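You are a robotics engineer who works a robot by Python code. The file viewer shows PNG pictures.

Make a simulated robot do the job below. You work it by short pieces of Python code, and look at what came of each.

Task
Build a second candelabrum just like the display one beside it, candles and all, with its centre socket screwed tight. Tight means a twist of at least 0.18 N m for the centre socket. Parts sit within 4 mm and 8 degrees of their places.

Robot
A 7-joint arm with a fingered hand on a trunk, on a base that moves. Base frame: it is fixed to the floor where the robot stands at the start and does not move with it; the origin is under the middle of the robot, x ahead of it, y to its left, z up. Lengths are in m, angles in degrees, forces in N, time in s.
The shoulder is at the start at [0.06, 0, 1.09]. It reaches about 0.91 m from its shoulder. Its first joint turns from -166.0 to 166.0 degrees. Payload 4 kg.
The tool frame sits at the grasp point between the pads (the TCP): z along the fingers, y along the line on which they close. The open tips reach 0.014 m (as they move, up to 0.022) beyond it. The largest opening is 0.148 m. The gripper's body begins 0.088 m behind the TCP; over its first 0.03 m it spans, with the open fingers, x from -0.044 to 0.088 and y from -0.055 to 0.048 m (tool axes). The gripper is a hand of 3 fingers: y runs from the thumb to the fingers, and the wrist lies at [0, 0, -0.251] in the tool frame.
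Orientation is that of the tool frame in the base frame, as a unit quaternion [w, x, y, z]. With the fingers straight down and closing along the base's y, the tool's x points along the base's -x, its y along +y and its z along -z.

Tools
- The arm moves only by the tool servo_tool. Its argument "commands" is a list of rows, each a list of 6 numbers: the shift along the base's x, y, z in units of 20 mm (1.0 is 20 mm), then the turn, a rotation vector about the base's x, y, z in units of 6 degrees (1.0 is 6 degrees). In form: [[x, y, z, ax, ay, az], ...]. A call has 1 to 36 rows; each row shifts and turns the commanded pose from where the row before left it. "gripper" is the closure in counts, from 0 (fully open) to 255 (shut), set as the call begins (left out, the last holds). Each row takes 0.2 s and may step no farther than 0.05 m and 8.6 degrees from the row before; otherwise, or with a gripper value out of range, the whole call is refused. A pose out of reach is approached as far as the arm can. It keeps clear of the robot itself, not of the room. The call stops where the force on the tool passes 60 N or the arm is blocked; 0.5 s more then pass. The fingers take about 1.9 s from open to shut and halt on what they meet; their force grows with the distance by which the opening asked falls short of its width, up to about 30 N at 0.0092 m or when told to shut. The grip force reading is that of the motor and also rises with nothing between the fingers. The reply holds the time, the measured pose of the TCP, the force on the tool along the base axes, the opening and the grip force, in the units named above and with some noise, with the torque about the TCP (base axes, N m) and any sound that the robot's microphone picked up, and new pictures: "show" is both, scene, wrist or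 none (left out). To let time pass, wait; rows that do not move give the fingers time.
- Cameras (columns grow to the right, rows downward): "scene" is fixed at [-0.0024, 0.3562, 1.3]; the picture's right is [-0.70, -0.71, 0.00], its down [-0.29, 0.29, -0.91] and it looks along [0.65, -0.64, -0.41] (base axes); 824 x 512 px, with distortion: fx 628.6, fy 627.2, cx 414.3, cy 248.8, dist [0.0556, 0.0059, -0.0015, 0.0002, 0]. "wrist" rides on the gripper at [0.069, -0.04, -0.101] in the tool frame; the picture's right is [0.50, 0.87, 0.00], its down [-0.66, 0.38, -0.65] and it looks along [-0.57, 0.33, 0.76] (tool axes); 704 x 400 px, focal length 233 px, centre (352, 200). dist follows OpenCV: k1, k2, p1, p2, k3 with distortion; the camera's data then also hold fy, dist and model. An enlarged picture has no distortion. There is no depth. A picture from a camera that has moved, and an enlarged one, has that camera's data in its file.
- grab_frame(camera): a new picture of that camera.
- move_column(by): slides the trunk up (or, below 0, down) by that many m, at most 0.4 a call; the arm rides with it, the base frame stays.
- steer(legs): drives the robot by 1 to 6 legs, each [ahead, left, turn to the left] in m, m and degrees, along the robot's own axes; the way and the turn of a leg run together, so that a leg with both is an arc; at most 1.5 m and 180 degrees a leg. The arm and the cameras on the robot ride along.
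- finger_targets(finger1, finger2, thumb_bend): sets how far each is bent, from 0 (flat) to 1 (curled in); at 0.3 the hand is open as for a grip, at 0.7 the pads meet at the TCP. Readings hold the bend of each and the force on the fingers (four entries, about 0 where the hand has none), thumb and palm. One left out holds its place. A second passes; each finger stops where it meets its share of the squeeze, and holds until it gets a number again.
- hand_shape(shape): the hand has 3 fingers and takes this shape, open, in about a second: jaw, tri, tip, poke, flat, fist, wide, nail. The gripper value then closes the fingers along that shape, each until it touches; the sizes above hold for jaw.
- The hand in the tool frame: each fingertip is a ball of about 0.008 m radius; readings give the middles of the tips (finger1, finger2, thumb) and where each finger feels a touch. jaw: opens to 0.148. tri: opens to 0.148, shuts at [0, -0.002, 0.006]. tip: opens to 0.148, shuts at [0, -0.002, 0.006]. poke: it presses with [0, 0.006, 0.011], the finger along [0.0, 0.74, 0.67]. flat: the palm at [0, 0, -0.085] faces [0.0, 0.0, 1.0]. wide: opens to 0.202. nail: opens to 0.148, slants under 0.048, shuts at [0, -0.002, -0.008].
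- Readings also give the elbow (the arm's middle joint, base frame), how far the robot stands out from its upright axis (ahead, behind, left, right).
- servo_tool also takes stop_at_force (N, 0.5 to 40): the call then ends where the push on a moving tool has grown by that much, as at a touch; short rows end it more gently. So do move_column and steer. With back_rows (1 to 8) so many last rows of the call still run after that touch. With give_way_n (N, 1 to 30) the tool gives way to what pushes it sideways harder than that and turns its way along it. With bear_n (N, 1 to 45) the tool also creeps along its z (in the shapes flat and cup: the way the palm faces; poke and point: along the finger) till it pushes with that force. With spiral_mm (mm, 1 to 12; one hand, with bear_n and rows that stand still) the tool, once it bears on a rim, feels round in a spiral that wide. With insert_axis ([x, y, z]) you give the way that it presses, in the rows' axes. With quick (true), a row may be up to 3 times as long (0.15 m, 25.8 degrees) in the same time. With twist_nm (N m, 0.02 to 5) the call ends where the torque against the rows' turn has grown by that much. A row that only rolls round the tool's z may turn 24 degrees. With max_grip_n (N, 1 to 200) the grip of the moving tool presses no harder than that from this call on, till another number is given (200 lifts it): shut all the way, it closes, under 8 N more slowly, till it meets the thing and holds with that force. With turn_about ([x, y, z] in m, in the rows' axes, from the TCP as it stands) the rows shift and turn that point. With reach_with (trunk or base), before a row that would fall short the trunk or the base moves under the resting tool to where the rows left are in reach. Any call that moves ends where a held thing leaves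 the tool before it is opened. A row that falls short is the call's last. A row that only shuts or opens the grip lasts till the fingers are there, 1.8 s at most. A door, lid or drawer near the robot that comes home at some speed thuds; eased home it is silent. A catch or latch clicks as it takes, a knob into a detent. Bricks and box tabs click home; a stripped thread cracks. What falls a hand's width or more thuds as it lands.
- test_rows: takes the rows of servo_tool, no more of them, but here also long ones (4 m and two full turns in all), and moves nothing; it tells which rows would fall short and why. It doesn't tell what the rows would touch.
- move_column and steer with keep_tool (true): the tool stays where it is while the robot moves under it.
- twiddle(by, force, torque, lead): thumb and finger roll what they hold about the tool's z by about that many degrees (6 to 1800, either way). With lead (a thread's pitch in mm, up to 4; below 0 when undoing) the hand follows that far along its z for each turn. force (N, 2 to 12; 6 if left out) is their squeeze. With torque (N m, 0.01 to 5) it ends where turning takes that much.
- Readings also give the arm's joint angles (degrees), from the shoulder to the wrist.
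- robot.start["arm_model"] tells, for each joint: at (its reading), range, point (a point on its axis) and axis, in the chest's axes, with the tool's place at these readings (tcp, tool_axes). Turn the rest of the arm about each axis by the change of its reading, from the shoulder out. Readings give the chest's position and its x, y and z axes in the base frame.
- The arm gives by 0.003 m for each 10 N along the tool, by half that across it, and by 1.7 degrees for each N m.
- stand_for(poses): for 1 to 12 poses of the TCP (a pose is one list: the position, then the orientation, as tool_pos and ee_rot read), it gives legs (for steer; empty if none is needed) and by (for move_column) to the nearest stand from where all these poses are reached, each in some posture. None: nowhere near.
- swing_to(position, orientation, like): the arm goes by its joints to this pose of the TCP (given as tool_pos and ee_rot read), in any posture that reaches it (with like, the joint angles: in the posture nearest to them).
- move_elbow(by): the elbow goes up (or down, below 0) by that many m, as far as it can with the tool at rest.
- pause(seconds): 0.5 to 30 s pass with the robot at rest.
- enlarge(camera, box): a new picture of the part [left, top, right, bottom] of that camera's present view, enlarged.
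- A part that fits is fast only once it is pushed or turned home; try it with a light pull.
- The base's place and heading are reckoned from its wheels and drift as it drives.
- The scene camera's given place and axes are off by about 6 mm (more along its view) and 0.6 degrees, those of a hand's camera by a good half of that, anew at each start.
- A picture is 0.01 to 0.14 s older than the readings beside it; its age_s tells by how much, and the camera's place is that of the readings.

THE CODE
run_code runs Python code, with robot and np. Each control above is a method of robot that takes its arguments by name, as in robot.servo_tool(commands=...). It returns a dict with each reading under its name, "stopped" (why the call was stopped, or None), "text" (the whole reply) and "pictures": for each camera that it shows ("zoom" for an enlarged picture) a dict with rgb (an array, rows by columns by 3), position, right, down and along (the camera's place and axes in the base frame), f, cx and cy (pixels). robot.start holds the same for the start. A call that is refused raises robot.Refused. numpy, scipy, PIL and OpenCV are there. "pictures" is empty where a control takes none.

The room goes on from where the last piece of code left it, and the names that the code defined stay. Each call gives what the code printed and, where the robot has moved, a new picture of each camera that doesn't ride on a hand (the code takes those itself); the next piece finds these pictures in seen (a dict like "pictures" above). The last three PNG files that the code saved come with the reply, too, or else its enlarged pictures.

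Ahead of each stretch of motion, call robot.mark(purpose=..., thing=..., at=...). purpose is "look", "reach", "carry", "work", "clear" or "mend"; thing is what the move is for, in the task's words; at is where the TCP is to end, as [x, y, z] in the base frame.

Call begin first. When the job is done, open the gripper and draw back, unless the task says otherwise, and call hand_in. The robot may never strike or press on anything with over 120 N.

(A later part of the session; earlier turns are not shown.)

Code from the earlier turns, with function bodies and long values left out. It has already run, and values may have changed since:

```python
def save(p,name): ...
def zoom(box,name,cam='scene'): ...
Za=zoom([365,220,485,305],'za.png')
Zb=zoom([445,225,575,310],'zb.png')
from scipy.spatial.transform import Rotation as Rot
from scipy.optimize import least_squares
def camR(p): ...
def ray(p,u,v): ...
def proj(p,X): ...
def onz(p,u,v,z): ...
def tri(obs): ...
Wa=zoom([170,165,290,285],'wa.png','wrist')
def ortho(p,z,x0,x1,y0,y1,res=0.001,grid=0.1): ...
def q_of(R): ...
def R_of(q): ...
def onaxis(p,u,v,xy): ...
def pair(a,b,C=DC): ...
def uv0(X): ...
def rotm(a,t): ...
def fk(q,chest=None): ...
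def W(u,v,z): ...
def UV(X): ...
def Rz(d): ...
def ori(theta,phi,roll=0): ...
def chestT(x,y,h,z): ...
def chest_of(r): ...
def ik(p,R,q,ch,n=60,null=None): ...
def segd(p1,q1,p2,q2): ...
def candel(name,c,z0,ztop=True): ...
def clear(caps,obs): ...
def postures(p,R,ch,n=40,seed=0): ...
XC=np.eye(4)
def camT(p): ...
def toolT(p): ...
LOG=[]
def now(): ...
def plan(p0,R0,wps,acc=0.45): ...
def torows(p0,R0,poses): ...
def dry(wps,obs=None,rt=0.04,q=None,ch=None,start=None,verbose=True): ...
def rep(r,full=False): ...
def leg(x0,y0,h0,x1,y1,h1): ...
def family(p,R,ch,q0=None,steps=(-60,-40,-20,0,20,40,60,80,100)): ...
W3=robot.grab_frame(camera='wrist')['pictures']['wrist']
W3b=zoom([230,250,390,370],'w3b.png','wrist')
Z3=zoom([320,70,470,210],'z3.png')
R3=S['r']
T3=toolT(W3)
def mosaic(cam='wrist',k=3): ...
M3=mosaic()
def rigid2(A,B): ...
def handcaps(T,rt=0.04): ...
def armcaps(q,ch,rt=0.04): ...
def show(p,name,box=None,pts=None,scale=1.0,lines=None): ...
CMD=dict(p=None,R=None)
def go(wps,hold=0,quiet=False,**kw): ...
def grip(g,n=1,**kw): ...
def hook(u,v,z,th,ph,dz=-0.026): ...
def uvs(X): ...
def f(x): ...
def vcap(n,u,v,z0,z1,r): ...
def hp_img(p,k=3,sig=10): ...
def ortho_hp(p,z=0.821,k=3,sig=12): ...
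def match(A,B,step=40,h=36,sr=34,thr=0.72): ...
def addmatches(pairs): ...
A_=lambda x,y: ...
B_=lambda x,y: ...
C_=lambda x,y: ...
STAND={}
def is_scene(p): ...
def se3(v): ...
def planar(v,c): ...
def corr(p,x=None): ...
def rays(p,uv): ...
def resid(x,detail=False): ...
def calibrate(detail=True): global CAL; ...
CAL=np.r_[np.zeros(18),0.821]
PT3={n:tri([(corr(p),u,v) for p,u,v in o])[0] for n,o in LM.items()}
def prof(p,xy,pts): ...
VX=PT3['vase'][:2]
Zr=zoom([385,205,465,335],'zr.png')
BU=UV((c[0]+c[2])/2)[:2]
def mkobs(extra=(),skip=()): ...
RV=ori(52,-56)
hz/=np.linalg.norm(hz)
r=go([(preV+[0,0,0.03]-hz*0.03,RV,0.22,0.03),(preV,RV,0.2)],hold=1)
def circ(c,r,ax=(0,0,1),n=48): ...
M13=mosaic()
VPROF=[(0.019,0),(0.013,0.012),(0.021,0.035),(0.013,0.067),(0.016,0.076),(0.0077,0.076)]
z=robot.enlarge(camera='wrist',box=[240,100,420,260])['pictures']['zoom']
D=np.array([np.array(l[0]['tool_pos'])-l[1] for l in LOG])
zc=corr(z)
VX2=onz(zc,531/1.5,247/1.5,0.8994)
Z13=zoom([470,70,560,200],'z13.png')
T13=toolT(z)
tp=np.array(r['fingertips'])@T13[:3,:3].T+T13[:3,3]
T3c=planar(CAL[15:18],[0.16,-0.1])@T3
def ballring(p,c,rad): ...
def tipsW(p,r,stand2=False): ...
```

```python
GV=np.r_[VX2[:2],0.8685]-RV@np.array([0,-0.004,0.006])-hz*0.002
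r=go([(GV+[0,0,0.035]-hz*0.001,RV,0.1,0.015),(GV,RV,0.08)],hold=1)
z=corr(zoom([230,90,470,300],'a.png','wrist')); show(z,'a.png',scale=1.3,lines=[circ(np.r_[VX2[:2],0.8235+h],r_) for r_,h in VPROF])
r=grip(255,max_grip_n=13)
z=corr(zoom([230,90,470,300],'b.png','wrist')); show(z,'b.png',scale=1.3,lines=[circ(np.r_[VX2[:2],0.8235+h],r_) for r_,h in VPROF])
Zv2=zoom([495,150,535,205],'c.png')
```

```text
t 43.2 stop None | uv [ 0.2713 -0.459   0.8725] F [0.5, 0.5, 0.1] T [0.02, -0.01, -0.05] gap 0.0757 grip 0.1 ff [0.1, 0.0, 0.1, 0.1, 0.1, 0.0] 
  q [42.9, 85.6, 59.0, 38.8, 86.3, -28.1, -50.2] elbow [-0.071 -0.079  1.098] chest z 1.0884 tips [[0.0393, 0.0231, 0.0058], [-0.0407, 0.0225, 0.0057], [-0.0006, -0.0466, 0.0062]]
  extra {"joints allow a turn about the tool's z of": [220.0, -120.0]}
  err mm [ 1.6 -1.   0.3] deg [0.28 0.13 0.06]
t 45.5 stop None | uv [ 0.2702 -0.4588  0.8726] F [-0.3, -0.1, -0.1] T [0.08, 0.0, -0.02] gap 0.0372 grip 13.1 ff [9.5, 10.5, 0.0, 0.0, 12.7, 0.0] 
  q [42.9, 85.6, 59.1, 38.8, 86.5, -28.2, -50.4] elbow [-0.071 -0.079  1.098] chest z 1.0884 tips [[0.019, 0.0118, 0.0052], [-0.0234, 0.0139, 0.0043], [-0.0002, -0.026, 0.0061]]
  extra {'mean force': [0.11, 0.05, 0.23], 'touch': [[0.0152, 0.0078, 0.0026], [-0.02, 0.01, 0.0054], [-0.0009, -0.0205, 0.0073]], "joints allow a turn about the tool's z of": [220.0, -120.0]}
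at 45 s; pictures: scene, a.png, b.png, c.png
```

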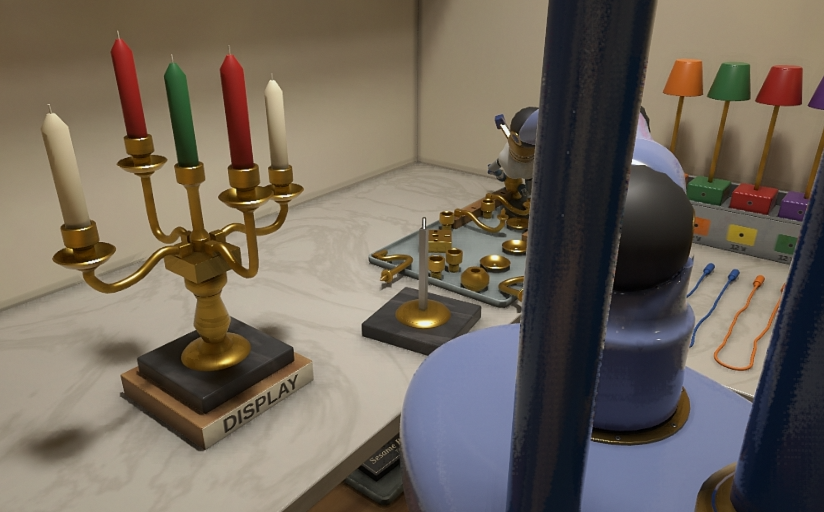

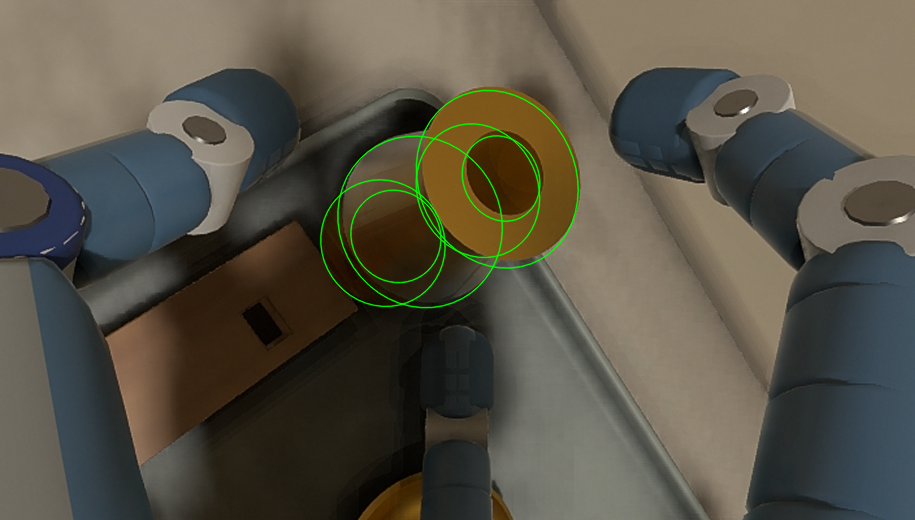

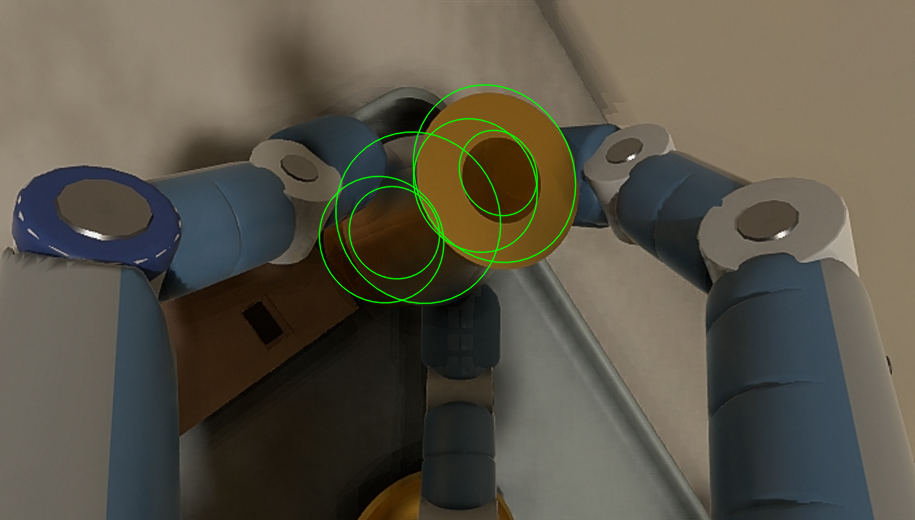

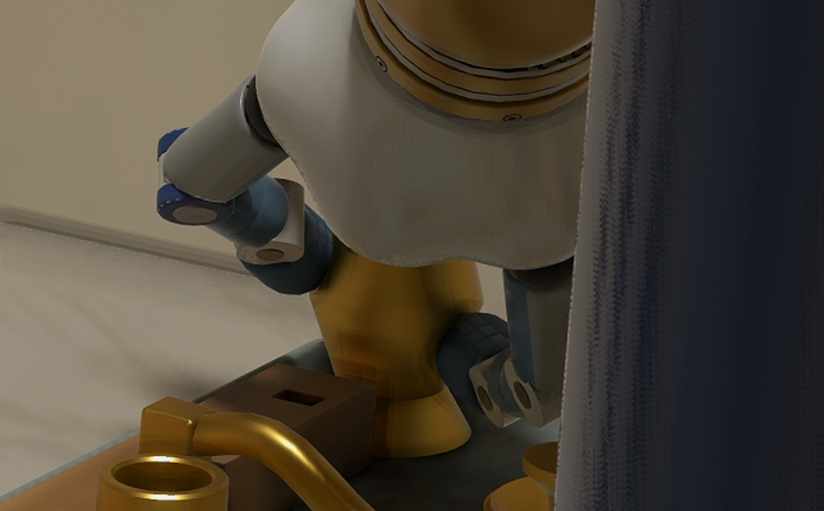

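```python
Tg=np.eye(4); Tg[:3,:3]=CMD['R']; Tg[:3,3]=CMD['p']+[0.0008,-0.0006,0.0003]
botT=(np.linalg.inv(Tg)@np.r_[VX2[:2],0.8235,1])[:3]; print(botT)
RODXY=W(*BU,0)[:2]; X,_=onaxis(corr(Zr),408,48,RODXY); print('stud top',X,_, onaxis(corr(Zr),408,94,RODXY),onaxis(corr(Zr),405,411,RODXY))
RV2=ori(52,45)
above=np.r_[RODXY,1.004]-RV2@botT
wps=[(GV+[0,0,0.05],RV,0.1,0.02),(W(0.2,-0.27,1.03),ori(52,-38),0.22,0.08),(above+[0,0,0.025]+W(0,-0.05,0)-W(0,0,0),ori(52,35),0.22,0.04),(above,RV2,0.15)]
q=dry(wps,rt=0.03)
robot.mark(purpose='carry',thing='vase-shaped stem piece',at=[float(x) for x in np.r_[RODXY,0.852]-RV2@botT])
r=go(wps,hold=2)
Wz=corr(zoom([200,90,470,330],'a.png','wrist')); Sz=corr(zoom([380,150,470,250],'b.png'))
```

```text
[-0.0351 -0.0038  0.0347]
stud top [ 0.5569 -0.2024  0.9908] 0.00030083512939430967 (array([ 0.5567, -0.2025,  0.9737]), 8.009561324569267e-05) (array([ 0.5564, -0.2029,  0.8483]), -0.0004471550535229429)
rows 22 ikerr 0.0000 clear (np.float64(0.0251), 'f2', 'rack') 
 q_end [  93.   86.  111.  132.  137.  -59. -127.] elbow [-0.353 -0.07   1.126] limit margin [64. 32. 34. 15. 27. 56. 45.]
 test: every row is in reach
t 50.4 stop None | uv [0.1017 0.1037 1.0529] F [1.1, -0.5, -2.6] T [-0.01, 0.01, 0.0] gap 0.0367 grip 12.5 ff [5.0, 10.5, 0.0, 0.0, 13.8, 0.0] 
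  q [92.5, 87.4, 110.9, 132.0, 134.9, -59.3, -126.4] elbow [-0.352 -0.072  1.122] chest z 1.0918 tips [[0.0196, 0.0084, 0.0053], [-0.0243, 0.0111, 0.0045], [-0.0005, -0.0262, 0.0055]]
  extra {'mean force': [-0.16, 0.08, -3.5], 'touch': [[0.0154, 0.0032, 0.0032], [-0.0213, 0.008, 0.0065], [-0.0012, -0.0213, 0.0067]], "joints allow a turn about the tool's z of": [320.0, -60.0]}
  err mm [ 2.3 -1.  -0.1] deg [ 0.19 -0.09 -0.17]
at 50 s; pictures: scene, a.png, b.png
```

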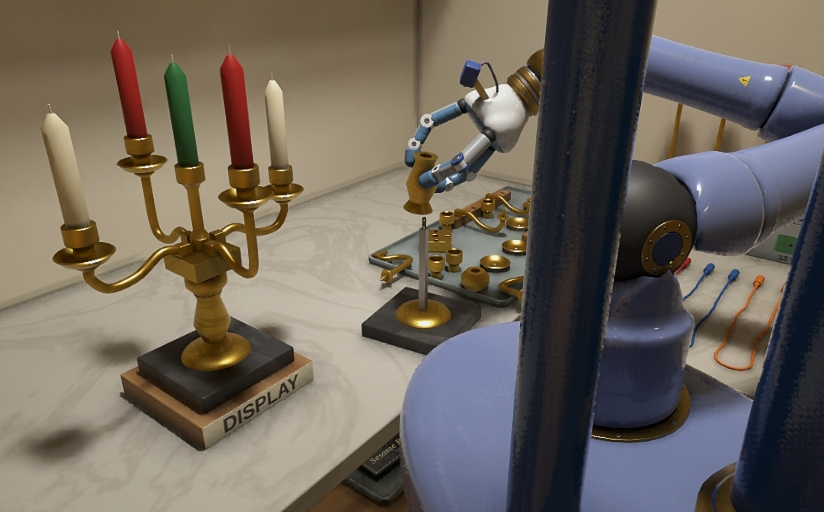

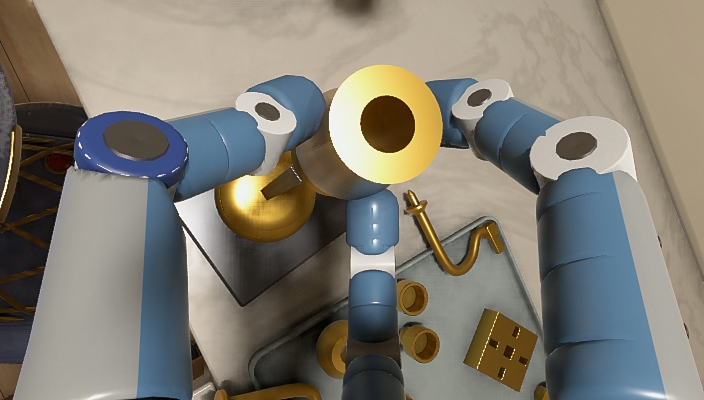

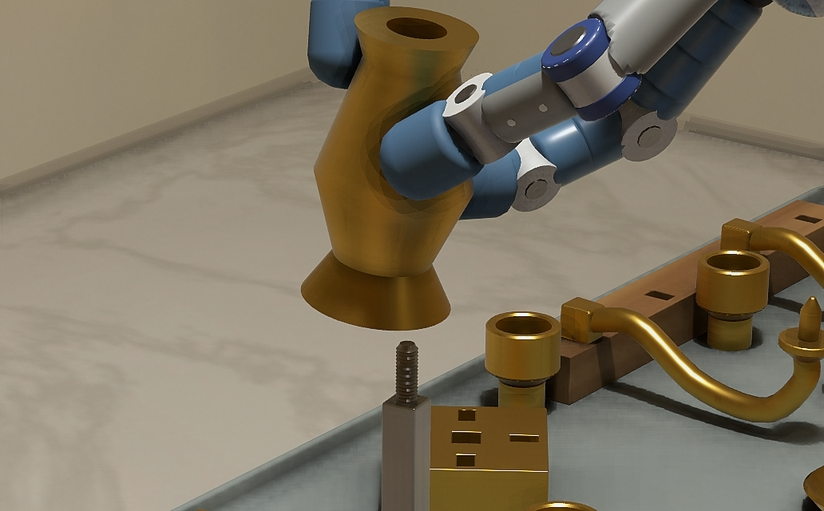

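```python
Wz=corr(zoom([235,115,400,245],'a.png','wrist')); show(Wz,'a.png',scale=1.6)
M14=mosaic(); 
Wy=corr(zoom([160,140,340,290],'b.png','wrist')); show(Wy,'b.png',scale=1.6)
Zr2=corr(zoom([355,270,490,360],'c.png'))
```

```text
at 50 s; pictures: a.png, b.png, c.png
```

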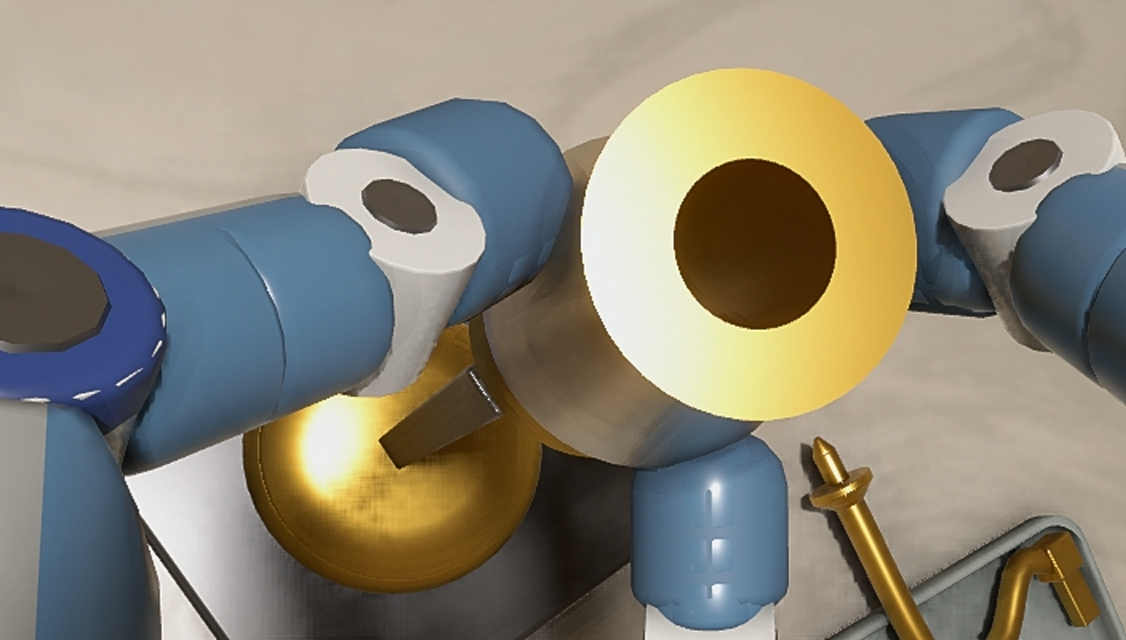

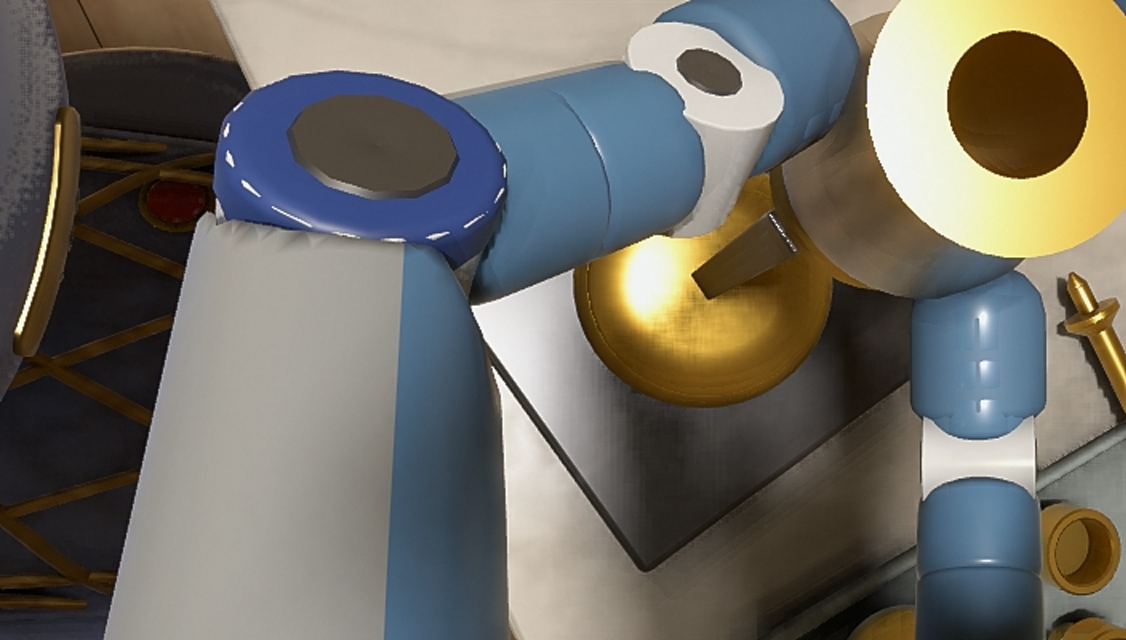

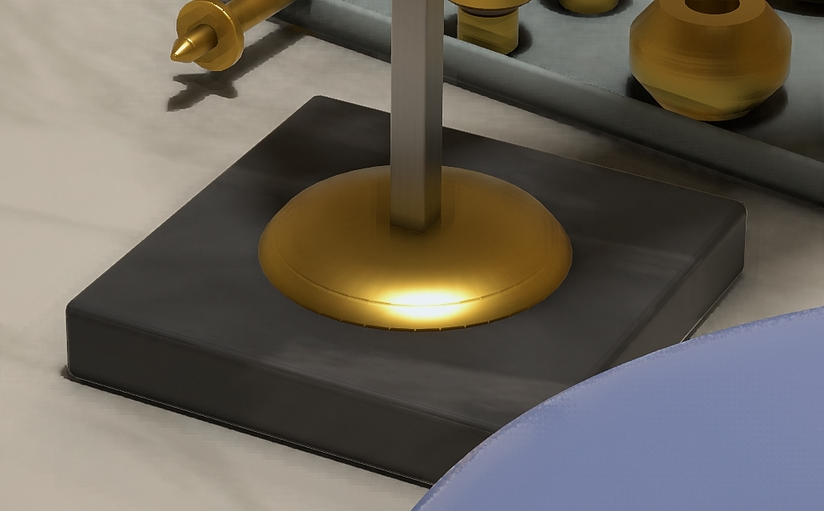

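```python
def shifted(p,d): return dict(p)|dict(position=np.array(p['position'])+d)
def cdist(p,c,rad,ax,uv):
    "signed pixel distance of points to a projected circle, in metres at that depth"
    P=proj(p,circ(c,rad,ax,120)); o=[]
    for x in np.array(uv,float):
        a=P[:-1];d=P[1:]-a;t=np.clip(((x-a)*d).sum(1)/(d*d).sum(1),0,1);e=x-(a+t[:,None]*d);k=np.linalg.norm(e,axis=1).argmin()
        o.append(np.linalg.norm(e[k])*np.sign(e[k]@(a[k]-P.mean(0))))
    return np.array(o)/p['f']*((np.array(c)-p['position'])@p['along'])
def pdist(p,X,uv): return (proj(p,X)[0]-uv)/p['f']*((np.array(X)-p['position'])@p['along'])
def axv(t): a=np.array([t[0],t[1],1.]); return a/np.linalg.norm(a)
# the foot, from the scene camera
cs_=np.array([onz(Zr2,*p,0.8400) for p in [(65,307),(316,95),(747,204)]]); print(cs_,(cs_[0]+cs_[2])/2,np.linalg.norm(cs_[0]-cs_[1]),np.linalg.norm(cs_[2]-cs_[1]))
YAW=(np.degrees(np.arctan2(*(cs_[0]-cs_[1])[1::-1]))-90+np.degrees(np.arctan2(*(cs_[1]-cs_[2])[1::-1])))/2; print('yaw',YAW)
RODXY=np.array([0.5567,-0.2025])
E1=Rz(YAW)[:,0];E2=Rz(YAW)[:,1]; rod=lambda a,b,z:np.r_[RODXY,z]+a*E1+b*E2
s=lambda l,k=1.6:np.array(l,float)/k
def f(x):
    c=x[:3];ax=axv(x[3:5]);w=shifted(Wz,x[5:8]);wy=shifted(Wy,x[5:8]);o=[]
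    o+=[cdist(w,c+ax*0.076,0.016,ax,s([(581,225),(740,68),(917,255),(757,421)])),cdist(w,c+ax*0.076,0.0079,ax,s([(674,240),(750,158),(836,248),(760,329)])),
        cdist(w,c+ax*0.035,0.021,ax,s([(483,322),(502,390),(560,447),(630,466),(607,137),(570,150)])),cdist(w,c,0.019,ax,s([(469,325),(480,378),(530,433),(575,454)]))]
    o+=[pdist(w,rod(-.005,.005,0.9737),s((470,368))),pdist(w,rod(-.005,-.005,0.9737),s((499,417))),pdist(w,rod(-.005,.005,0.8483),s((380,442))),pdist(w,rod(-.005,-.005,0.8483),s((398,469))),pdist(wy,rod(-.065,-.065,0.840),s((650,568)))*0.3]
    o+=[cdist(Sz,c+ax*0.076,0.016,ax,[(355,20),(479,38),(415,7)]),cdist(Sz,c+ax*0.076,0.0079,ax,[(387,25),(448,33),(418,18),(417,39)]),cdist(Sz,c,0.019,ax,[(301,290),(451,308),(385,330),(335,319)]),cdist(Sz,c+ax*0.035,0.021,ax,[(314,168)])]
    o+=[x[5:8]*0.1]
    return np.concatenate(o)*1000
r_=least_squares(f,np.r_[RODXY,1.004,0,0,0,0,0],x_scale=0.001); x=r_.x; print(x,r_.fun.round(1)); print('bottom-rod mm',(x[:2]-RODXY)*1000,'tilt deg',np.degrees(x[3:5]))
print('stud check',onaxis(Sz,406,344,RODXY))
```

```text
[[ 0.5977 -0.1215  0.84  ]
 [ 0.6365 -0.2444  0.84  ]
 [ 0.5145 -0.2834  0.84  ]] [ 0.5561 -0.2025  0.84  ] 0.1288267608119514 0.1281168011586757
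yaw 17.65631526308506
[ 0.5659 -0.2005  1.0004 -0.1205 -0.0536  0.0018 -0.0005 -0.0002] [ 0.   0.1  0.2  0.1 -0.2 -0.  -0.  -0.2 -0.3  0.5  0.4 -0.2 -0.1 -0.2  0.3  0.3 -0.   0.5 -0.8  0.5 -0.2  0.5 -0.2 -0.6  0.6  0.4 -0.3  0.8 -0.1 -0.1 -0.
 -0.   0.1 -0.2  0.5  1.5  0.5 -0.3 -0.2  0.3  0.2 -0.  -0. ]
bottom-rod mm [9.1773 1.9799] tilt deg [-6.9061 -3.0686]
stud check (array([ 0.557 , -0.2022,  0.9905]), 0.0003865888302932555)
at 50 s; pictures: none, as the robot has not moved
```

```python
def rot_to(a,b):
    a=a/np.linalg.norm(a);b=np.array(b,float)/np.linalg.norm(b);v=np.cross(a,b);s_=np.linalg.norm(v)
    return np.eye(3) if s_<1e-9 else rotm(v/s_,np.arctan2(s_,a@b))
def retarget(c,Rc,tgt,off=np.zeros(3)):
    "hand pose that takes the held point c (scene frame) to tgt after turning by Rc; off = scene frame minus commanded frame"
    return np.array(tgt)-off+Rc@(CMD['p']+off-c),Rc@CMD['R']
c=x[:3].copy(); Rc=rot_to(axv(x[3:5]),[0,0,1])
p1,R1=retarget(c,Rc,np.r_[RODXY,0.999]); p2=p1+[0,0,-0.019]
dry([(p1,R1,0.1,0.004),(p2,R1,0.04)],obs=mkobs(skip=('rod',)))
r=go([(p1,R1,0.1,0.003),(p2,R1,0.04)],hold=2)
Wz=corr(zoom([235,115,400,245],'a.png','wrist')); show(Wz,'a.png',scale=1.6); Sz=corr(zoom([380,165,470,265],'b.png'))
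```

```text
rows 6 ikerr 0.0000 clear (np.float64(0.1294), 'f1', 'Dpan') 
 q_end [  90.   83.  109.  131.  135.  -62. -123.] elbow [-0.338 -0.075  1.146] limit margin [72. 32. 35. 16. 27. 52. 47.]
 test: every row is in reach
t 52.1 stop None | uv [0.0991 0.1054 1.0329] F [-0.2, 0.1, -3.4] T [-0.02, -0.03, 0.03] gap 0.0367 grip 12.8 ff [4.9, 10.5, 0.0, 0.0, 13.7, 0.1] 
  q [90.2, 83.2, 108.9, 131.0, 134.4, -61.6, -123.1] elbow [-0.338 -0.075  1.143] chest z 1.0918 tips [[0.0196, 0.0084, 0.0053], [-0.0243, 0.0111, 0.0045], [-0.0005, -0.0262, 0.0055]]
  extra {'mean force': [0.02, -0.16, -3.16], 'touch': [[0.0155, 0.0041, 0.0036], [-0.0218, 0.0084, 0.0059], [-0.0017, -0.0221, 0.0061]], "joints allow a turn about the tool's z of": [320.0, -70.0]}
  err mm [ 2.3 -0.7 -0.8] deg [ 0.24 -0.15 -0.12]
at 52 s; pictures: scene, a.png, b.png
```

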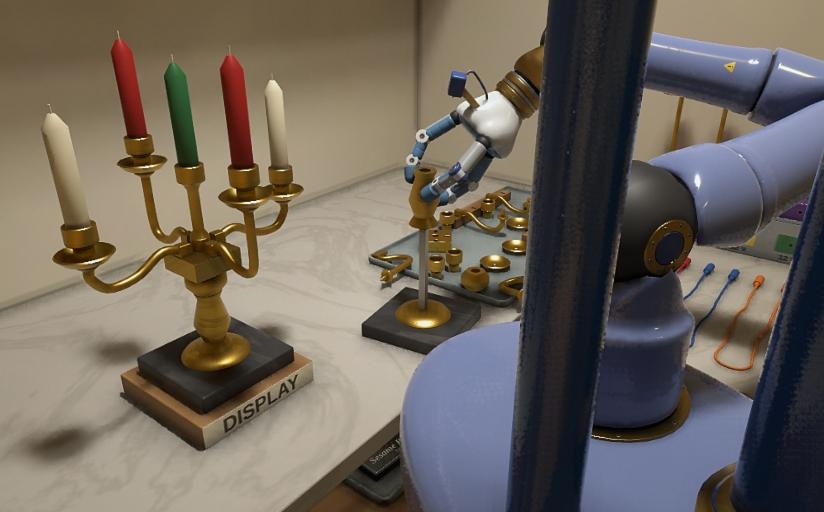

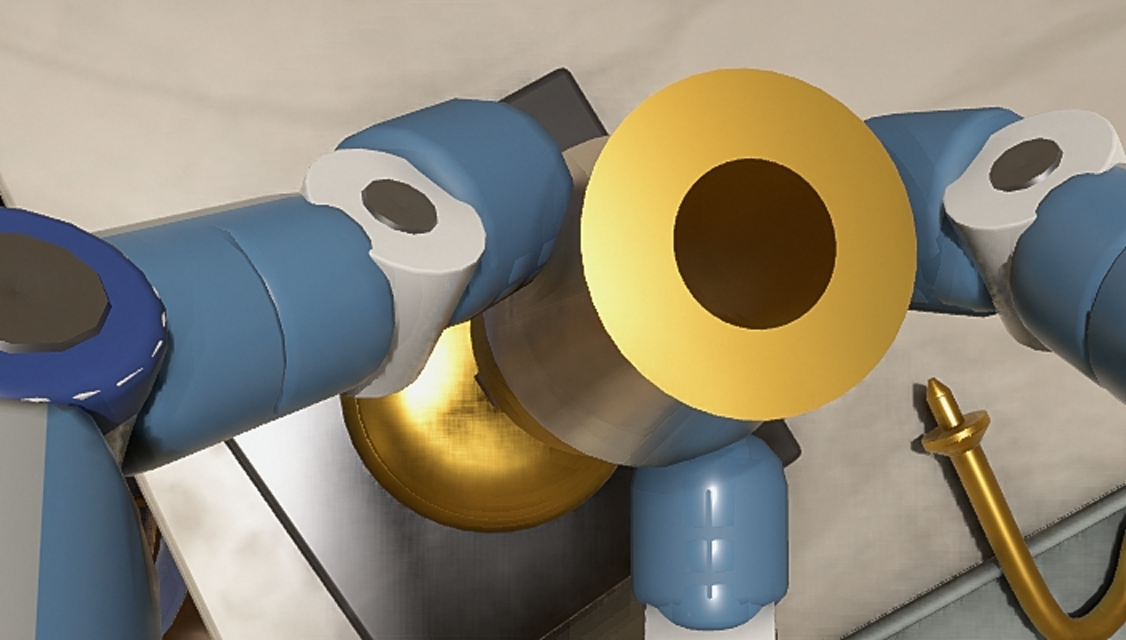

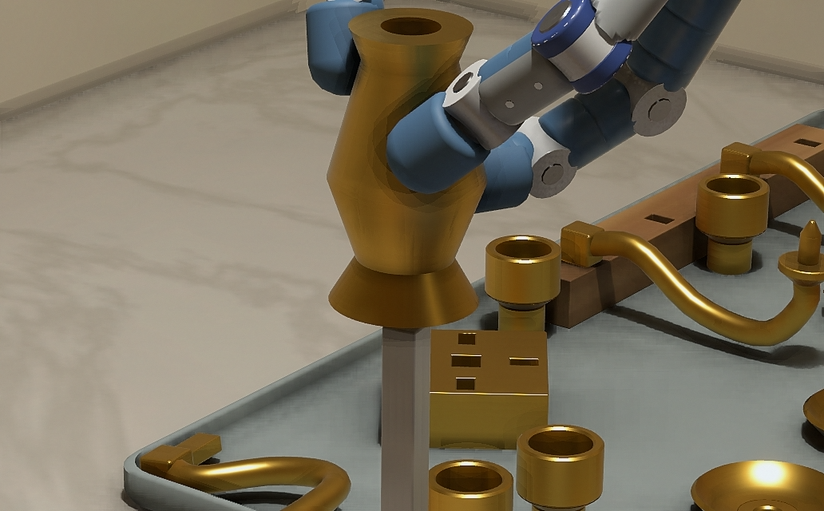

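```python
SR=np.array([-0.70,-0.714,0]); SD=np.array([0.714,-0.70,0])
c=np.r_[RODXY,0.980]-SR*0.0005; Rc=rot_to(np.array([0,0,1.])+SR*0.018,[0,0,1])
p1,R1=retarget(c,Rc,np.r_[RODXY,0.977]); p2=p1+[0,0,0.962-0.977]
r=go([(p1,R1,0.02,0.001),(p2,R1,0.02)],stop_at_force=4)
```

```text
t 53.7 stop None | uv [0.0987 0.1061 1.0159] F [-1.0, -0.2, -2.8] T [-0.04, 0.02, 0.0] gap 0.0367 grip 13.2 ff [5.0, 10.2, 0.0, 0.1, 13.9, 0.0] 
  q [89.9, 83.5, 106.4, 131.9, 132.2, -60.7, -123.1] elbow [-0.337 -0.078  1.142] chest z 1.0918 tips [[0.0196, 0.0084, 0.0053], [-0.0243, 0.0111, 0.0045], [-0.0005, -0.0262, 0.0055]]
  extra {'touch': [[0.0145, 0.0036, 0.003], [-0.0213, 0.0082, 0.0056], [-0.0007, -0.0219, 0.0063]], "joints allow a turn about the tool's z of": [320.0, -70.0]}
  err mm [ 1.5 -0.3  0. ] deg [ 0.21 -0.17 -0.14]
at 54 s; pictures: scene
```

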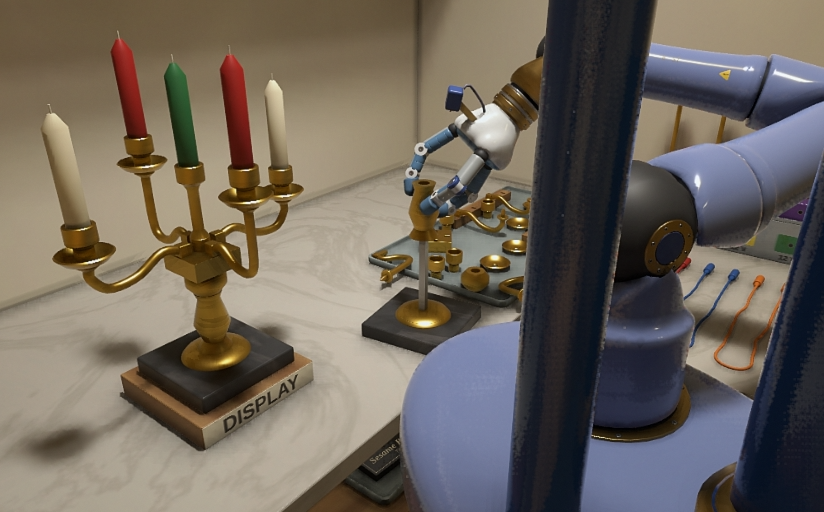

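```python
p,R=CMD['p'],CMD['R']
r=go([(p+[0,0,0.860-0.962],R,0.07)])
r=go([(p+[0,0,0.845-0.962],R,0.02)],stop_at_force=4)
Sz=corr(zoom([370,215,480,345],'b.png'))
```

```text
t 55.7 stop None | uv [0.0969 0.1068 0.9118] F [0.1, 0.1, -2.4] T [-0.05, -0.01, -0.01] gap 0.0364 grip 12.6 ff [5.2, 10.2, 0.0, 0.0, 13.1, 0.1] 
  q [90.7, 88.5, 89.5, 135.2, 119.1, -52.7, -127.4] elbow [-0.34  -0.077  1.099] chest z 1.0906 tips [[0.0196, 0.0084, 0.0053], [-0.0243, 0.0111, 0.0045], [-0.0005, -0.0262, 0.0055]]
  extra {'touch': [[0.0151, 0.0038, 0.0036], [-0.0215, 0.0077, 0.0058], [-0.0004, -0.0217, 0.0066]], "joints allow a turn about the tool's z of": [340.0, -50.0]}
  err mm [-0.5  0.1 -2. ] deg [-0.04  0.08 -0.06]
t 57.3 stop stopped in row 4: the force on the tool changed by as much as was asked; the commanded pose now lies on the row's line, as far along as the tool got | uv [0.0985 0.1062 0.902 ] F [0.1, -1.0, -1.1] T [-0.05, 0.02, -0.03] gap 0.0363 grip 13.2 ff [5.2, 11.0, 0.0, 0.0, 14.0, 0.1] 
  q [90.4, 89.1, 87.7, 135.0, 117.6, -51.9, -127.7] elbow [-0.339 -0.078  1.093] chest z 1.0905 tips [[0.0196, 0.0084, 0.0053], [-0.0243, 0.0111, 0.0045], [-0.0005, -0.0262, 0.0055]]
  extra {'touch': [[0.0148, 0.0038, 0.0038], [-0.0193, 0.0086, 0.0057], [-0.0015, -0.0224, 0.0064]], "joints allow a turn about the tool's z of": [340.0, -50.0], 'stopped in row 4': "the force on the tool changed by as much as was asked; the commanded pose now lies on the row's line, as far along as the tool got"}
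  err mm [ 1.2 -0.3  3.2] deg [-0.14  0.19 -0.12]
at 57 s; pictures: scene, b.png
```

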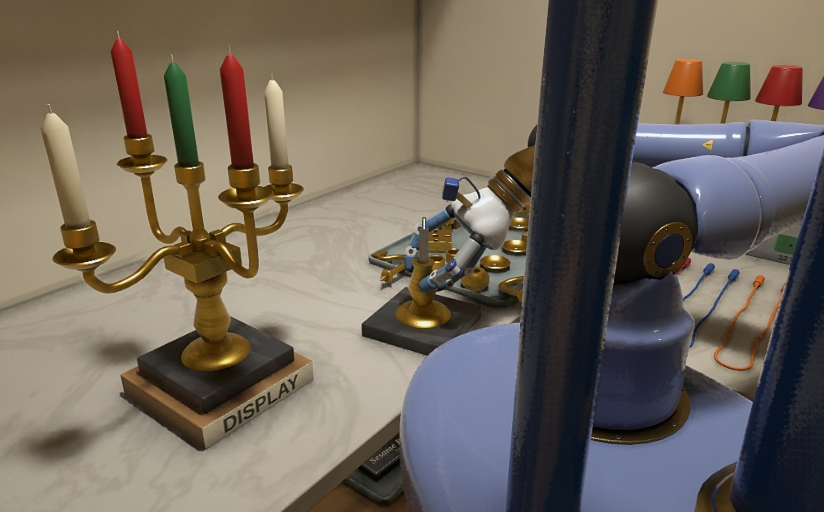

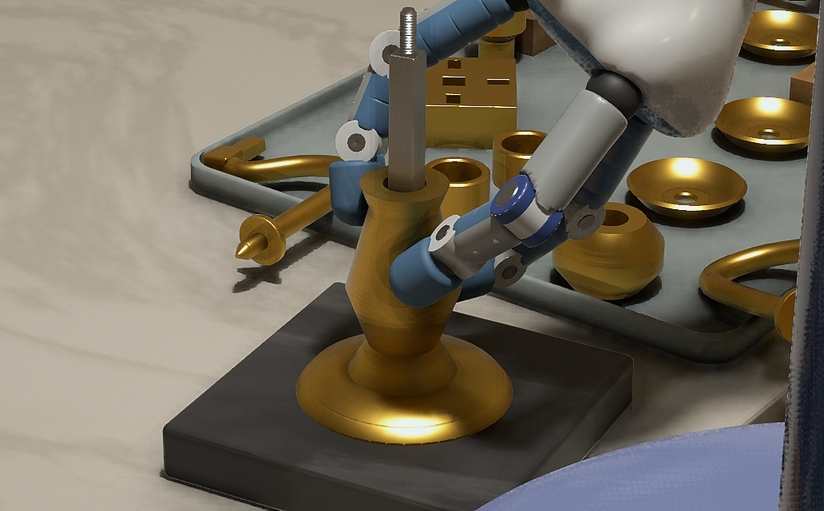

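```python
print('ball profile',prof(Za,PT3['ball'][:2],[(660,300),(769,304),(628,338),(797,345),(627,362),(796,368),(686,302),(743,303)]))
for n,o in dict(Bbend=[(Zb,362,368),(Wa,335,128)],Bcollar=[(Zb,500,424),(Wa,392,97)],Bblock=[(Zb,590,288),C_(948,805)],Bpegend=[(Zb,524,277),C_(955,720)],Abend=[(Za,324,237),(Wa,350,301),C_(308,362)],Acollar=[(Za,184,337),(Wa,453,308),(W3b,216,96)],Ablock=[(Za,120,206),C_(105,180)],Apegend=[(Za,178,190),C_(240,143)]).items():
    X,res=tri([(corr(p),u,v) for p,u,v in o]); print(n,UV(X),res); PT3[n]=X
def down(psi): return ori(0,psi)
p0,R0=CMD['p'],CMD['R']
BALL=PT3['ball'].copy()
for psi in (30,90,-30):
    print('psi',psi)
    wps=[(p0-R0[:,2]*0.07,R0,0.12,0.02),(np.r_[BALL[:2],0.93]+[-0.02,0,0.02],ori(10,40,psi-40),0.2,0.03),(np.r_[BALL[:2],0.90],down(psi),0.2)]
    q=dry(wps,rt=0.044,obs=mkobs(skip=('rod',)))
    q=dry([(np.r_[RODXY,1.03],down(psi))],q=q,start=wps[-1][:2],obs=mkobs(skip=('rod',)))
```

```text
ball profile [(0.0144, np.float64(0.8558)), (0.0145, np.float64(0.8564)), (0.0225, np.float64(0.8442)), (0.0225, np.float64(0.8449)), (0.0225, np.float64(0.837)), (0.0226, np.float64(0.838)), (0.0075, np.float64(0.8556)), (0.0076, np.float64(0.8562))]
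Bbend [ 0.063  -0.0491  0.8315] [0.0006, 0.0006]
Bcollar [ 0.0038 -0.0122  0.8501] [0.0004, 0.0004]
Bblock [ 0.0283 -0.1064  0.8438] [0.0016, 0.0016]
Bpegend [ 0.0515 -0.1188  0.8355] [0.0006, 0.0006]
Abend [ 0.233  -0.0286  0.8411] [0.0031, 0.004, 0.0014]
Acollar [0.2211 0.047  0.8401] [0.0006, 0.0007, 0.0004]
Ablock [ 0.2952 -0.0137  0.8355] [0.0001, 0.0001]
Apegend [ 0.2964 -0.0406  0.8312] [0.0008, 0.0008]
psi 30
rows 12 ikerr 0.0000 clear (np.float64(0.0824), 'f2p', 'cs') 
 q_end [  68.   61.   81.  116.  113.  -70. -107.] elbow [-0.207 -0.067  1.247] limit margin [68. 29. 50. 12. 36. 45. 39.]
 test: every row is in reach
rows 7 ikerr 0.0000 clear (np.float64(0.0691), 'cam', 'Dcandle') 
 q_end [ 68.  47. 104. 123. 133. -78. -93.] elbow [-0.197 -0.01   1.326] limit margin [95. 58. 43. 24. 31. 37. 66.]
psi 90
rows 16 ikerr 0.0000 clear (np.float64(0.0989), 'f2p', 'cs') 
 q_end [  70.   74.   90.  116.  104.  -82. -163.] elbow [-0.216 -0.092  1.184] limit margin [68. 29. 47. 12. 36. 33.  5.]
 test: every row is in reach
rows 7 ikerr 0.0000 clear (np.float64(0.0948), 'f1p', 'Dpan') 
 q_end [  63.   60.  109.  123.  125.  -89. -144.] elbow [-0.179 -0.054  1.268] limit margin [95. 45. 38. 24. 39. 26. 11.]
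psi -30
rows 19 ikerr 0.0000 clear (np.float64(0.0989), 'f1p', 'cs') 
 q_end [ 64.  49.  70. 116. 124. -58. -54.] elbow [-0.186 -0.029  1.303] limit margin [67. 29. 50. 12. 32. 54. 39.]
 test: every row is in reach
rows 7 ikerr 0.0000 clear (np.float64(0.0948), 'thp', 'Dpan') 
 q_end [ 72.  32.  99. 123. 145. -67. -46.] elbow [-0.204  0.056  1.379] limit margin [ 92.  71.  48.  24.  19.  48. 119.]
at 57 s; pictures: scene
```

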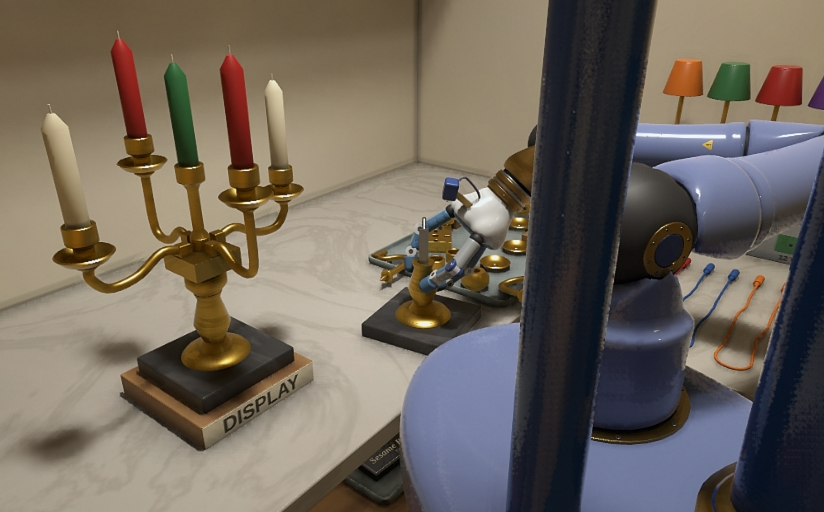

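```python
RB=down(60)
wps=[(p0-R0[:,2]*0.004,R0,0.012,0.002),(p0-R0[:,2]*0.075,R0,0.12,0.02),(np.r_[BALL[:2],0.95]+W(-0.02,0,0)-W(0,0,0),ori(15,45,12),0.2,0.03),(np.r_[BALL[:2],0.895],RB,0.2)]
dry(wps,rt=0.04,obs=mkobs(skip=('rod',)))
robot.mark(purpose='clear',thing='vase-shaped stem piece',at=[float(x) for x in wps[1][0]])
r=grip(140)
robot.mark(purpose='reach',thing='ball-shaped stem piece',at=[float(x) for x in np.r_[BALL[:2],0.847]])
r=go(wps[1:],hold=1)
M15=mosaic(); BPROF=[(0.0145,0),(0.0225,0.012),(0.0225,0.02),(0.0145,0.032),(0.0076,0.032)]
show(corr(M15),'a.png',box=[500,100,1600,900],lines=[circ(np.r_[BALL[:2],0.8238+z],r_) for r_,z in BPROF[2:]])
```

```text
rows 14 ikerr 0.0000 clear (np.float64(0.0813), 'f2p', 'cs') 
 q_end [  69.   68.   85.  117.  108.  -76. -134.] elbow [-0.212 -0.082  1.212] limit margin [67. 29. 49. 12. 36. 39. 31.]
 test: every row is in reach
t 58.6 stop None | uv [0.0984 0.1062 0.9019] F [-0.1, -0.6, 0.3] T [-0.01, 0.02, -0.02] gap 0.0662 grip 0.0 ff [0.0, 0.0, 0.0, 0.0, 0.0, 0.0] 
  q [90.4, 89.1, 87.7, 134.9, 117.6, -51.9, -127.8] elbow [-0.34  -0.079  1.096] chest z 1.0906 tips [[0.0349, 0.0196, 0.0062], [-0.034, 0.0205, 0.0046], [-0.0003, -0.0416, 0.0055]]
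  extra {'mean force': [-0.2, -0.14, 0.07], "joints allow a turn about the tool's z of": [340.0, -50.0]}
t 61.7 stop None | uv [ 0.102  -0.0324  0.8942] F [0.0, 0.1, -0.9] T [-0.02, -0.02, -0.01] gap 0.0664 grip 0.0 ff [0.0, 0.0, 0.0, 0.0, 0.0, 0.0] 
  q [68.9, 68.4, 84.8, 116.2, 107.9, -76.2, -134.9] elbow [-0.213 -0.087  1.211] chest z 1.0906 tips [[0.0358, 0.0203, 0.006], [-0.0348, 0.0213, 0.0055], [-0.0003, -0.0416, 0.0055]]
  extra {"joints allow a turn about the tool's z of": [340.0, -40.0]}
  err mm [ 0.5 -2.  -0.8] deg [0.33 0.16 0.22]
at 62 s; pictures: scene, a.png
```

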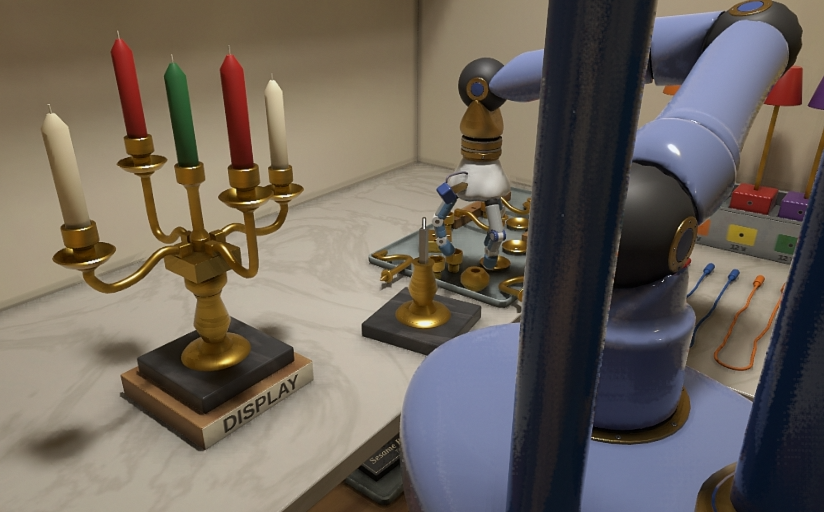

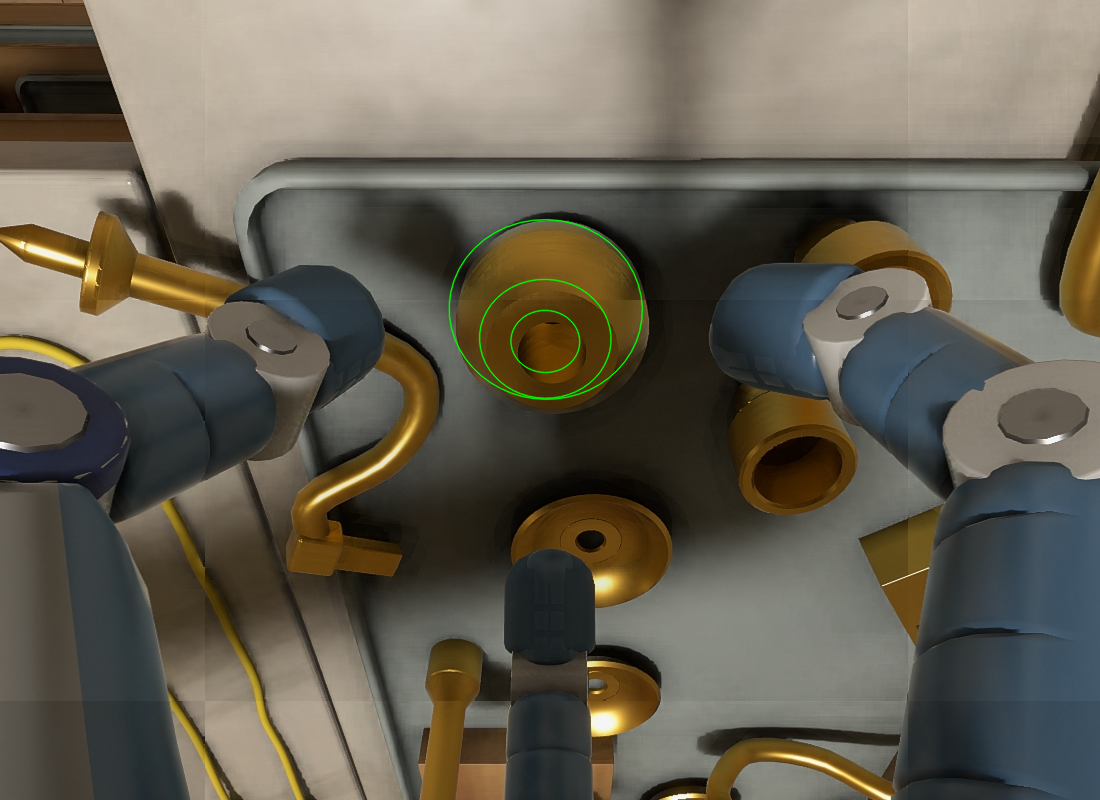

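```python
def withpose(p,T):
    Tc=T@XC@se3(CAL[:6]); return dict(p)|dict(position=Tc[:3,3],right=Tc[:3,0],down=Tc[:3,1],along=Tc[:3,2],corrected=True)
def cmdT():
    T=np.eye(4);T[:3,:3]=CMD['R'];T[:3,3]=CMD['p'];return T
def loc(p): return withpose(p,cmdT())
CHs=[chest_of(l[0]) for l in LOG if l[0]['time_s']>39]; CH=CHs[0].copy(); CH[:3,3]=np.mean([c[:3,3] for c in CHs],0); print((np.array([c[:3,3] for c in CHs])-CH[:3,3]).round(4).T*1000)
def pnp(p,obs,rot=0.1):
    def f(x):
        T=camT(p); T[:3,:3]=Rot.from_rotvec(x[3:]).as_matrix()@T[:3,:3]; T[:3,3]+=x[:3]
        q=dict(p)|dict(position=T[:3,3],right=T[:3,0],down=T[:3,1],along=T[:3,2])
        return np.r_[np.concatenate([pdist(q,X,uv) for X,uv in obs])/0.0003,x[:3]/0.003,x[3:]/np.radians(rot)]
    r=least_squares(f,np.zeros(6),x_scale=0.001); return r.x,np.abs(r.fun[:-6]).max()*0.3
o=[(PT3['ball'],(1052,452)),(PT3['pan1'],(1090,639)),(PT3['sB'],(1298,569)),(PT3['pan2'],(1096,785)),(PT3['hubY'],(1383,686))]
for nm,pp in (('reported',corr(M15)),('cmd',loc(M15)),('fk',withpose(M15,fk(r['joint angles'],CH)[0]))):
    x,e=pnp(pp,o); print(nm,x[:3]*1000,np.degrees(x[3:]),e)
for l in LOG:
    if l[0]['time_s']>39: print(l[0]['time_s'],((l[1]-fk(l[0]['joint angles'],CH)[0][:3,3])*1000).round(1),((np.array(l[0]['tool_pos'])-fk(l[0]['joint angles'],CH)[0][:3,3])*1000).round(1))
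```

```text
[[ 1.   0.5  0.4  0.5 -0.9 -0.9 -1.   0.3  0.2  0.2  0.1]
 [-0.5  0.1  0.1  0.1 -0.5 -0.5 -0.5  0.3  0.4  0.4  0.4]
 [ 0.4 -1.9 -1.9 -1.9  1.5  1.5  1.5  0.3  0.2  0.3  0.3]]
reported [-12.14    30.0058  44.4217] [2.0163 1.1631 3.3851] 30.290238912215457
cmd [-11.5548  28.1324  42.7205] [2.0844 1.1971 3.469 ] 30.458489768946546
fk [-12.4811  28.4605  44.3235] [2.0206 1.1673 3.3578] 30.26843728619005
39.5 [-1.6  0.5 -0.2] [-0.6 -0.9 -1.3]
41.7 [ 0.4  0.9 -1.6] [-1.1 -0.5 -0.8]
43.2 [ 1.   0.7 -1.4] [ 0.1  1.2 -1.8]
45.5 [-0.3  0.3 -1.2] [-0.3  0.7 -1.7]
50.4 [ 0.4 -0.8  2.3] [-1.1 -0.   1.8]
52.1 [ 0.4 -0.2  1.2] [0.3 0.1 1.9]
53.7 [-0.2 -0.3  2. ] [ 0.2 -0.1  2. ]
55.7 [-0.8  0.6 -0.4] [ 0.2 -0.5  0.7]
57.3 [-0.5  0.4  0.4] [ 0.1  1.  -0. ]
58.6 [-0.9  1.   0.3] [-0.3  1.7 -0.2]
61.7 [-0.3 -1.5 -0. ] [-0.9 -1.3  0.2]
at 62 s; pictures: none, as the robot has not moved
```

```python
o=o[:4]
for nm,pp in (('reported',corr(M15)),('cmd',loc(M15)),('fk',withpose(M15,fk(r['joint angles'],CH)[0]))):
    x,e=pnp(pp,o); print(nm,x[:3]*1000,np.degrees(x[3:]),e)
Sz=corr(zoom([420,170,540,300],'b.png')); T=cmdT()
tp=np.array(r['fingertips'])@T[:3,:3].T+T[:3,3]
show(Sz,'b.png',scale=1.4,lines=[ballring(Sz,c,0.008) for c in tp]+[circ(np.r_[BALL[:2],0.8558],0.0145)],pts=[loc(M15)['position']])
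```

```text
reported [-1.6342  2.4783  1.5564] [ 0.0036 -0.0383 -0.0179] 0.7255021852965993
cmd [-0.9881  0.1748 -0.2457] [ 0.0617 -0.0388  0.0436] 0.6761075390668452
fk [-1.9298  0.9572  1.5027] [ 0.0098 -0.0327 -0.0442] 0.7097676435395045
at 62 s; pictures: b.png
```

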